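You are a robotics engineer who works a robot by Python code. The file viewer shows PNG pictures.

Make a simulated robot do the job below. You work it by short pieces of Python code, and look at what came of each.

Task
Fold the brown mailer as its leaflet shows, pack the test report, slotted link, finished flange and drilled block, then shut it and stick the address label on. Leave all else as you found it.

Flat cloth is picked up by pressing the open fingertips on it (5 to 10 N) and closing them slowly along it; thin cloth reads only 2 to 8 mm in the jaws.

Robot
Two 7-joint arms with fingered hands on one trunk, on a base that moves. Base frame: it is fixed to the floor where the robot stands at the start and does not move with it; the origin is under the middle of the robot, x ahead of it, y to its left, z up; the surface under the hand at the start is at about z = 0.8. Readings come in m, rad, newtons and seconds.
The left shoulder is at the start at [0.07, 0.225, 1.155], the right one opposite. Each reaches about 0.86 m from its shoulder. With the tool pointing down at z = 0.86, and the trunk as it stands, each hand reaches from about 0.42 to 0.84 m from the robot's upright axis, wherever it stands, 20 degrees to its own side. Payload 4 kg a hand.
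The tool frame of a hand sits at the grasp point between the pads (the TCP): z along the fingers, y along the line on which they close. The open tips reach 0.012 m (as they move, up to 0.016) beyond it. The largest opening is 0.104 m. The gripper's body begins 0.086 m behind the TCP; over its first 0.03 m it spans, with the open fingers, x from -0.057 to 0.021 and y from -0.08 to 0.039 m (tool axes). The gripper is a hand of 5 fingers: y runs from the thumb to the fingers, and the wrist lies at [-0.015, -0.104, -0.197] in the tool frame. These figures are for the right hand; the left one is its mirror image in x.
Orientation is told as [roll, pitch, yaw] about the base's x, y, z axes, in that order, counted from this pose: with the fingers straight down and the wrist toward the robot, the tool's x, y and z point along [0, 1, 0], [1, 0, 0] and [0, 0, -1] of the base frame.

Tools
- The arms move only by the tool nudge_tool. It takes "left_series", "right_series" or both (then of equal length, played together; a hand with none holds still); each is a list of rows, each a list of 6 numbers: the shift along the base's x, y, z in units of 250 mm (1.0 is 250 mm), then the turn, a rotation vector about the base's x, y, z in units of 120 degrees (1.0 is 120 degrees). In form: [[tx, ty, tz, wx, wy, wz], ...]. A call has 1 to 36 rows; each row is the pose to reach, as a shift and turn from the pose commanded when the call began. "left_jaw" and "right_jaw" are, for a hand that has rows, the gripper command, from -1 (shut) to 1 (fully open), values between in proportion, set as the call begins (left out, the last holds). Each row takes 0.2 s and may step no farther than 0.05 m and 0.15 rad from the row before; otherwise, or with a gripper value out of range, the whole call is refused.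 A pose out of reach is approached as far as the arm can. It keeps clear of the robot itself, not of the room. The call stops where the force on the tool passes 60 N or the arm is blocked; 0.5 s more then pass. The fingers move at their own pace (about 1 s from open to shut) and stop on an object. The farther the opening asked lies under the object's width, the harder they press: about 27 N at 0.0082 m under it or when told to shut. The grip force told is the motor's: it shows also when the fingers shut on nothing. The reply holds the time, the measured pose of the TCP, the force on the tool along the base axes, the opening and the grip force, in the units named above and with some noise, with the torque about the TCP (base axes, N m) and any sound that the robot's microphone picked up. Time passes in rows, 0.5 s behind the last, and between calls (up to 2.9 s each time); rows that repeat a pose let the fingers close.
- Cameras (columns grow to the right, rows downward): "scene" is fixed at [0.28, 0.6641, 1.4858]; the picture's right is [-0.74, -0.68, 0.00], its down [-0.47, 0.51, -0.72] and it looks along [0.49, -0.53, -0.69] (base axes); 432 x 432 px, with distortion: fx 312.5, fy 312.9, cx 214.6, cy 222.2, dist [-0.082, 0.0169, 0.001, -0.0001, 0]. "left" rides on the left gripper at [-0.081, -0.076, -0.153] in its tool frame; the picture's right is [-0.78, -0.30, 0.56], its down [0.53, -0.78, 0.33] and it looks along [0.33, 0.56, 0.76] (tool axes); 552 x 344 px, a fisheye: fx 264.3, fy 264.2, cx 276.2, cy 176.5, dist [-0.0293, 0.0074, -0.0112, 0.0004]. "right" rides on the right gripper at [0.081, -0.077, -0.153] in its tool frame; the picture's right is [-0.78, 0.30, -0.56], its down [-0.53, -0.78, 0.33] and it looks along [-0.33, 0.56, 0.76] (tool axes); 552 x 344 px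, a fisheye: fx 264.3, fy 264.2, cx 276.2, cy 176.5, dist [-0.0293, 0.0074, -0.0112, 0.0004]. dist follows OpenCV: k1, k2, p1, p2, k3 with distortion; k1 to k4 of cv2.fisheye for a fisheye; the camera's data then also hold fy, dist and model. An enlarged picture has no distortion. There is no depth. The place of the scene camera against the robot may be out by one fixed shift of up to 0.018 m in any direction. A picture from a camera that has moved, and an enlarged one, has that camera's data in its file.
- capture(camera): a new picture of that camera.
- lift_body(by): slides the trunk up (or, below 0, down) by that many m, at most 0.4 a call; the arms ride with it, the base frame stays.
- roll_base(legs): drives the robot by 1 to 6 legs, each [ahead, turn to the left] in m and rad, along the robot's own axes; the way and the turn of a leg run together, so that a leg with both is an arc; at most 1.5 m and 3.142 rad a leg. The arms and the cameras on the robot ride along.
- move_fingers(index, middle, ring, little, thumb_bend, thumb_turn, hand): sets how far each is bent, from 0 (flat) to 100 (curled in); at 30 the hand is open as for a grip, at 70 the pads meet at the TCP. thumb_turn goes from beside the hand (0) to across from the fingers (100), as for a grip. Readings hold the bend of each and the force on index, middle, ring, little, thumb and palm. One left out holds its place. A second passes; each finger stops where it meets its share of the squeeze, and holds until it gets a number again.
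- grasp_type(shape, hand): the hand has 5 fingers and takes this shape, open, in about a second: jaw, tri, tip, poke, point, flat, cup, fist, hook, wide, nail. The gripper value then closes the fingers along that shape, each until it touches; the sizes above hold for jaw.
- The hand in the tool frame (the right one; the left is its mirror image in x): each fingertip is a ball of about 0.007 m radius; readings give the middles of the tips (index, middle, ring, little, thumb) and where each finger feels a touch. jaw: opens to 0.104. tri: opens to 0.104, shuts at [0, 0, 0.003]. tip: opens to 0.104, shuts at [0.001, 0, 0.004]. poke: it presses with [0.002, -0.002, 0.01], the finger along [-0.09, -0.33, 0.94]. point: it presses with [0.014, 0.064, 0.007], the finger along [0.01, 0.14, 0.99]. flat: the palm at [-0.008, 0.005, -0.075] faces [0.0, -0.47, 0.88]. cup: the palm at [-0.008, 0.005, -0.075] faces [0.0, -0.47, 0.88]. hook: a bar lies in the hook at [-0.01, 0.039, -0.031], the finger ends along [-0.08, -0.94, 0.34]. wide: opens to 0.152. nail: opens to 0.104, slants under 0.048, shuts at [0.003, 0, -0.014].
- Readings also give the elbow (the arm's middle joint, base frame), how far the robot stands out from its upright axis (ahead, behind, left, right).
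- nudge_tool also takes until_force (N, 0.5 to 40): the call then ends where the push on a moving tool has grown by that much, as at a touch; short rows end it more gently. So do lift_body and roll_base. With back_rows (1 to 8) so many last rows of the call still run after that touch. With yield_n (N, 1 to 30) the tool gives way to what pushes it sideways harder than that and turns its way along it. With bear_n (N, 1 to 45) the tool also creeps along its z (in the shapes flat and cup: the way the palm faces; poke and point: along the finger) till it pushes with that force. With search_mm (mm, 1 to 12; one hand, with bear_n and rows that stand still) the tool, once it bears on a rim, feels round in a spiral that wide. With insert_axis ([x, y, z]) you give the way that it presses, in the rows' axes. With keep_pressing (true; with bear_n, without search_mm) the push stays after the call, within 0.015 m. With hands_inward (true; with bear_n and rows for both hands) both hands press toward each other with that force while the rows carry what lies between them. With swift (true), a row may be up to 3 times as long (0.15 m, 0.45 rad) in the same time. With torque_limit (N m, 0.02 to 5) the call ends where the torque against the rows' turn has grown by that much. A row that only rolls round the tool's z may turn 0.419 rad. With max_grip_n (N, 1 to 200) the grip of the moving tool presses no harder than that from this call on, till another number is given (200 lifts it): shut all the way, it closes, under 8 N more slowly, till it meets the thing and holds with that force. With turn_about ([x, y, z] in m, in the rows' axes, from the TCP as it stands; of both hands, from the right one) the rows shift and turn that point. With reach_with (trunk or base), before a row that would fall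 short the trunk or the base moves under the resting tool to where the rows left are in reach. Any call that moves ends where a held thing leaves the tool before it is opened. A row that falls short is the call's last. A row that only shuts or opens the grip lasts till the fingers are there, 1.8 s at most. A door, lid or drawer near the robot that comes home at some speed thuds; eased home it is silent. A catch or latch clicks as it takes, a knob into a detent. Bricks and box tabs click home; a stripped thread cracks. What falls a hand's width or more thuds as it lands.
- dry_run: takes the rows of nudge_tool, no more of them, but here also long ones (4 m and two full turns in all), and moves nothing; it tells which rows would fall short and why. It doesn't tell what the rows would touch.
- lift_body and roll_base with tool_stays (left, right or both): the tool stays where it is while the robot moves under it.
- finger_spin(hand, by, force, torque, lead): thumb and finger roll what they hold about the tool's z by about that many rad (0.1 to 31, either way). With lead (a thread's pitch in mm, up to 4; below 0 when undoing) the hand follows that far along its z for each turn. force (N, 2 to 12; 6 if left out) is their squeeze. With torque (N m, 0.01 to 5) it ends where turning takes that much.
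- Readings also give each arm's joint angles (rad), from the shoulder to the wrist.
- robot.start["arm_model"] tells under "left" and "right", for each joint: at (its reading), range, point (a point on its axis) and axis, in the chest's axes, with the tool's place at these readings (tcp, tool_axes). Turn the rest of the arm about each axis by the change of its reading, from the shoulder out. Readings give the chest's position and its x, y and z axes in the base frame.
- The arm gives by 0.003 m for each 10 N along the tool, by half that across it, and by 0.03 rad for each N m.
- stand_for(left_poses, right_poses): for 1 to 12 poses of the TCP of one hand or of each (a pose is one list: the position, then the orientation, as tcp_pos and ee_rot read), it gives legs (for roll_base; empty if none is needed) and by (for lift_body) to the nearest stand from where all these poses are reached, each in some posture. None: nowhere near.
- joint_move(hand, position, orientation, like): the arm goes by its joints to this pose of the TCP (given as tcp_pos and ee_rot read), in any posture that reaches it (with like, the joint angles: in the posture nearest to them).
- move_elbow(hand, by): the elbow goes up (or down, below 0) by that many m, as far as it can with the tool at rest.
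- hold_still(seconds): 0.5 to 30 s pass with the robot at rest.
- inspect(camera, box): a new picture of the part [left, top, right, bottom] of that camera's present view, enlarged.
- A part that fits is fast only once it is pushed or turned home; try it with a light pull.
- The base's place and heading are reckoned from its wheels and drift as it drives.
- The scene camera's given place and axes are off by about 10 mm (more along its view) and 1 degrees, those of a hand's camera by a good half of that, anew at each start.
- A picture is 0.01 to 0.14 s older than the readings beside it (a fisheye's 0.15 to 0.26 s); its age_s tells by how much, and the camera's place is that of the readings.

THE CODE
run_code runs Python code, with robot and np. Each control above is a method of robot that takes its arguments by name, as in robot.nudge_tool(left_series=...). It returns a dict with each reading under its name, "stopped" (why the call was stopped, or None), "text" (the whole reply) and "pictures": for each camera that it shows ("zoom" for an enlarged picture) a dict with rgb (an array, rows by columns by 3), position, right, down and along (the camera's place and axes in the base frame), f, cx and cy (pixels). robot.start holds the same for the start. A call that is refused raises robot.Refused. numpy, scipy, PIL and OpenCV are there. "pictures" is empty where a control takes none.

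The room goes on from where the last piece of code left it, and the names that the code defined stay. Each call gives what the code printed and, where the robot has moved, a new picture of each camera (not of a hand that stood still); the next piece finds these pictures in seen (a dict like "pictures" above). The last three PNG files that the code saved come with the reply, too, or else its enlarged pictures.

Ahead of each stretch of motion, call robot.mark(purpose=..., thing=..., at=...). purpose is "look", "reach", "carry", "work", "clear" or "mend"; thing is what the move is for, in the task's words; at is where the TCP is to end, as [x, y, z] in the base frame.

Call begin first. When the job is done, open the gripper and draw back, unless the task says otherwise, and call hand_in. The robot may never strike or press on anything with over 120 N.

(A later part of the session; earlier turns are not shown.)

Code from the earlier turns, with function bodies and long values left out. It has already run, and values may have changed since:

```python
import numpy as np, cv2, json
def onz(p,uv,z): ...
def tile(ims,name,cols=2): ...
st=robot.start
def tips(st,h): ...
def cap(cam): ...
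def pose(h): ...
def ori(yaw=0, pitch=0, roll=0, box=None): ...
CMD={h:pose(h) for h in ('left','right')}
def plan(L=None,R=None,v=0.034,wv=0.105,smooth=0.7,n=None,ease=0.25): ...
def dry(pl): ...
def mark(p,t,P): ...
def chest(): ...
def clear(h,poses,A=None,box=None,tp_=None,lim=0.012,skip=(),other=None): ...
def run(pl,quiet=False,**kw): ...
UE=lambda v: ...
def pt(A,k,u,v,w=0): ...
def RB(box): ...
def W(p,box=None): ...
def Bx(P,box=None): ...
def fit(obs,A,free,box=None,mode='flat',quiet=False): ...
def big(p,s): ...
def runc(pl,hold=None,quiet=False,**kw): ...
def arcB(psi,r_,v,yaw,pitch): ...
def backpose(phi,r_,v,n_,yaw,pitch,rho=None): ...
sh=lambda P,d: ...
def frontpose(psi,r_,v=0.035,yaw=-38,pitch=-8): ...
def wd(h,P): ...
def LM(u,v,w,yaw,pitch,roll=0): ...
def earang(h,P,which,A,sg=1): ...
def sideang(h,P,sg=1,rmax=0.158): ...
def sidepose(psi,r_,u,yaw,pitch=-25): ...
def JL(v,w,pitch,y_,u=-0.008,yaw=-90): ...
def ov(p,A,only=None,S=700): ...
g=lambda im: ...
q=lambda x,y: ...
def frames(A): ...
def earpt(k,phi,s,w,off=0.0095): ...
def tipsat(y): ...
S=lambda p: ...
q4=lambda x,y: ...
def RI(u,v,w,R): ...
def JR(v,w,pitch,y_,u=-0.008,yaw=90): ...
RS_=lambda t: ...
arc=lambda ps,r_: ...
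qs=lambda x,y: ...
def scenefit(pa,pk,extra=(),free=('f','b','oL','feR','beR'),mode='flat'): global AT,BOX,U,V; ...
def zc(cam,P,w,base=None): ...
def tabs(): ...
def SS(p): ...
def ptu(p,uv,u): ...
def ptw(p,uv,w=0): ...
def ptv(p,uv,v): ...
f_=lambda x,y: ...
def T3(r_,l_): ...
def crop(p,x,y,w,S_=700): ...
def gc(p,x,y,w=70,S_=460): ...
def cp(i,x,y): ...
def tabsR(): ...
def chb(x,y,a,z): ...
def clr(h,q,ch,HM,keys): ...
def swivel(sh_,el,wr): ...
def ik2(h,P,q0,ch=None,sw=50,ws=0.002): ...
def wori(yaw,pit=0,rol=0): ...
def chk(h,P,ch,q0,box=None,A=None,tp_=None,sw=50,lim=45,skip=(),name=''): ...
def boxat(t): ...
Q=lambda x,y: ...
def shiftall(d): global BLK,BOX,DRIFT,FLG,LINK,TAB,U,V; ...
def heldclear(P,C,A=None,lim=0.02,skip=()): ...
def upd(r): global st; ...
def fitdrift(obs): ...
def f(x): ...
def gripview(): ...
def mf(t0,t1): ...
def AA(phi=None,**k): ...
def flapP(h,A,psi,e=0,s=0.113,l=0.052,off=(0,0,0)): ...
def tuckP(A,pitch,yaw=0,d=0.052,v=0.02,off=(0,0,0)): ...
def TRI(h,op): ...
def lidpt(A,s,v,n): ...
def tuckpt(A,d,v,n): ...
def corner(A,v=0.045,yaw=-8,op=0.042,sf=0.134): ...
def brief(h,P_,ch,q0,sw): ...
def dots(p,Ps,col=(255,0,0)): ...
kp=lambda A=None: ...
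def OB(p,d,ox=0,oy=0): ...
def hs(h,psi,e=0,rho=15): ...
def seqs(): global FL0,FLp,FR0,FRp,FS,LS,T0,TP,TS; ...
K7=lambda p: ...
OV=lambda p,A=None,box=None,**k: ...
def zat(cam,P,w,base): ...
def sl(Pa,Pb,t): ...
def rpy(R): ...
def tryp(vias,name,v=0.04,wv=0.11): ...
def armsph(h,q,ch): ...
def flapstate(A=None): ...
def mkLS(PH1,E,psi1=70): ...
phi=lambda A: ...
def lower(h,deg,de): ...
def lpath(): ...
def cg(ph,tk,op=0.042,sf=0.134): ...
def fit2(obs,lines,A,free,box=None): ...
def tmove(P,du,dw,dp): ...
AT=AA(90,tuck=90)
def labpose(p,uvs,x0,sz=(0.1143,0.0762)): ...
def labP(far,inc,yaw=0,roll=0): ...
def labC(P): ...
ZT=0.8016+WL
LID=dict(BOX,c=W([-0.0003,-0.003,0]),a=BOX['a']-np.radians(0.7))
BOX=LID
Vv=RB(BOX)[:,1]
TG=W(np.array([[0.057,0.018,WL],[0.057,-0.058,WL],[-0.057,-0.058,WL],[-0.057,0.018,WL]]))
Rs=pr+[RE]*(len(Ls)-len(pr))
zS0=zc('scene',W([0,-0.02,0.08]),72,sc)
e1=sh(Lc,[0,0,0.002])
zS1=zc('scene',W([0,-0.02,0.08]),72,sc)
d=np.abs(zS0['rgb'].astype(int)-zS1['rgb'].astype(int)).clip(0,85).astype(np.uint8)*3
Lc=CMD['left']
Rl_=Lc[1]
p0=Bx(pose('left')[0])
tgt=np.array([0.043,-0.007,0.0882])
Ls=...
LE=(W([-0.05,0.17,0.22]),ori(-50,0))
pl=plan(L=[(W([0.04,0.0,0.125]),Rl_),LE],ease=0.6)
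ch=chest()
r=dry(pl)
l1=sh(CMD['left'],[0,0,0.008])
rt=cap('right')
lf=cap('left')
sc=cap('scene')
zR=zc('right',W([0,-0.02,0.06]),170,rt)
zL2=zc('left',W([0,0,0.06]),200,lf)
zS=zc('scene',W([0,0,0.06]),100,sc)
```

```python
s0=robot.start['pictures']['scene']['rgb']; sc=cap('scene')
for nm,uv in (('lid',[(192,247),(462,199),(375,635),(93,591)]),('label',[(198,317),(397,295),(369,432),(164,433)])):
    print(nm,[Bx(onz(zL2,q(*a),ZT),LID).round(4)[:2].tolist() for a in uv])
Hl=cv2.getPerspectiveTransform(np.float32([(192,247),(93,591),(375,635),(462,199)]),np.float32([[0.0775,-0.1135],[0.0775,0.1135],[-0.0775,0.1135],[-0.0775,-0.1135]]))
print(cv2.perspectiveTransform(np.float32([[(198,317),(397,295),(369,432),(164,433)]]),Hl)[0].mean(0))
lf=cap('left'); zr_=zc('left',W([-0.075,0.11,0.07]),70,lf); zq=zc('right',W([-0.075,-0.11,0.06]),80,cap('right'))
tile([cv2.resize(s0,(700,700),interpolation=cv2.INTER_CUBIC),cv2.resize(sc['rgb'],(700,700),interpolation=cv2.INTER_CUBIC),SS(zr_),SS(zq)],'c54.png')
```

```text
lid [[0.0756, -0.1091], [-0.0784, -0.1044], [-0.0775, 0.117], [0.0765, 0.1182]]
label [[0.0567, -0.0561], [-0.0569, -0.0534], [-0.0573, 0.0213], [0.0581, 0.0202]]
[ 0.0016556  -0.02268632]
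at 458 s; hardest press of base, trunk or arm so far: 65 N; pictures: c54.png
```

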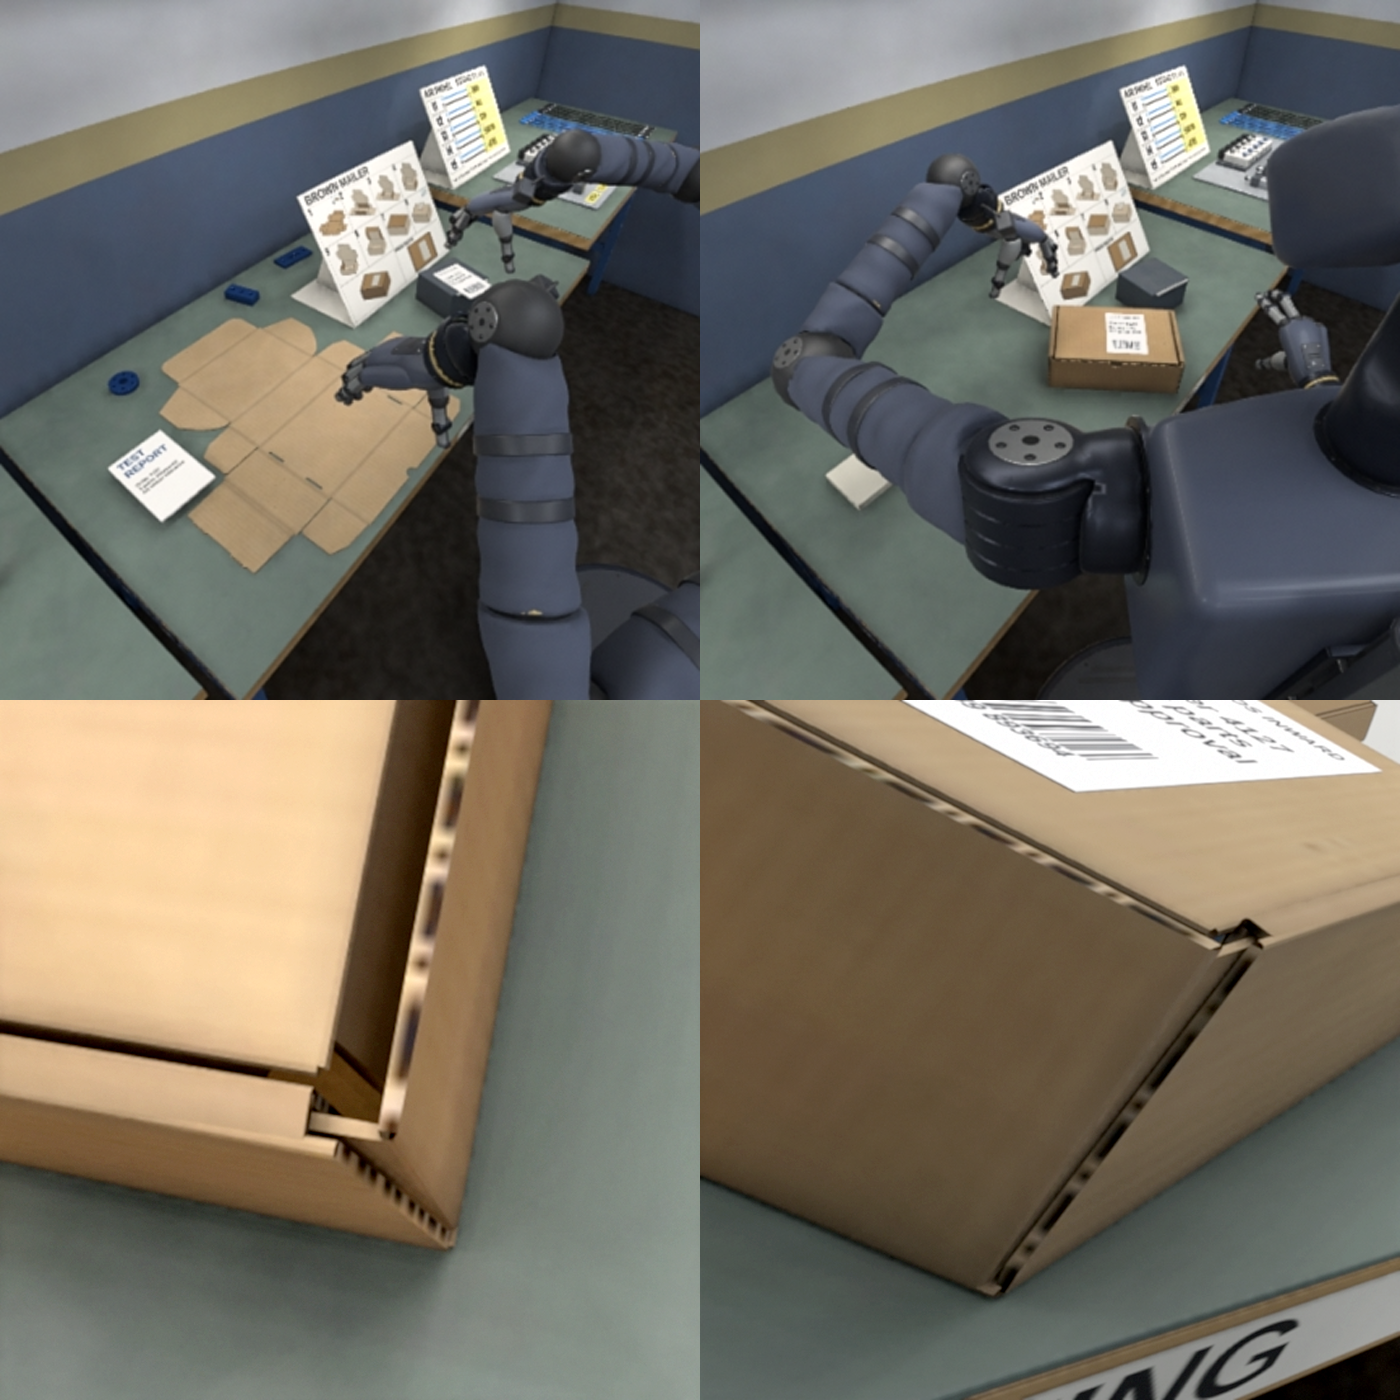

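Request:
hand_in()

```text
Handed in.
```

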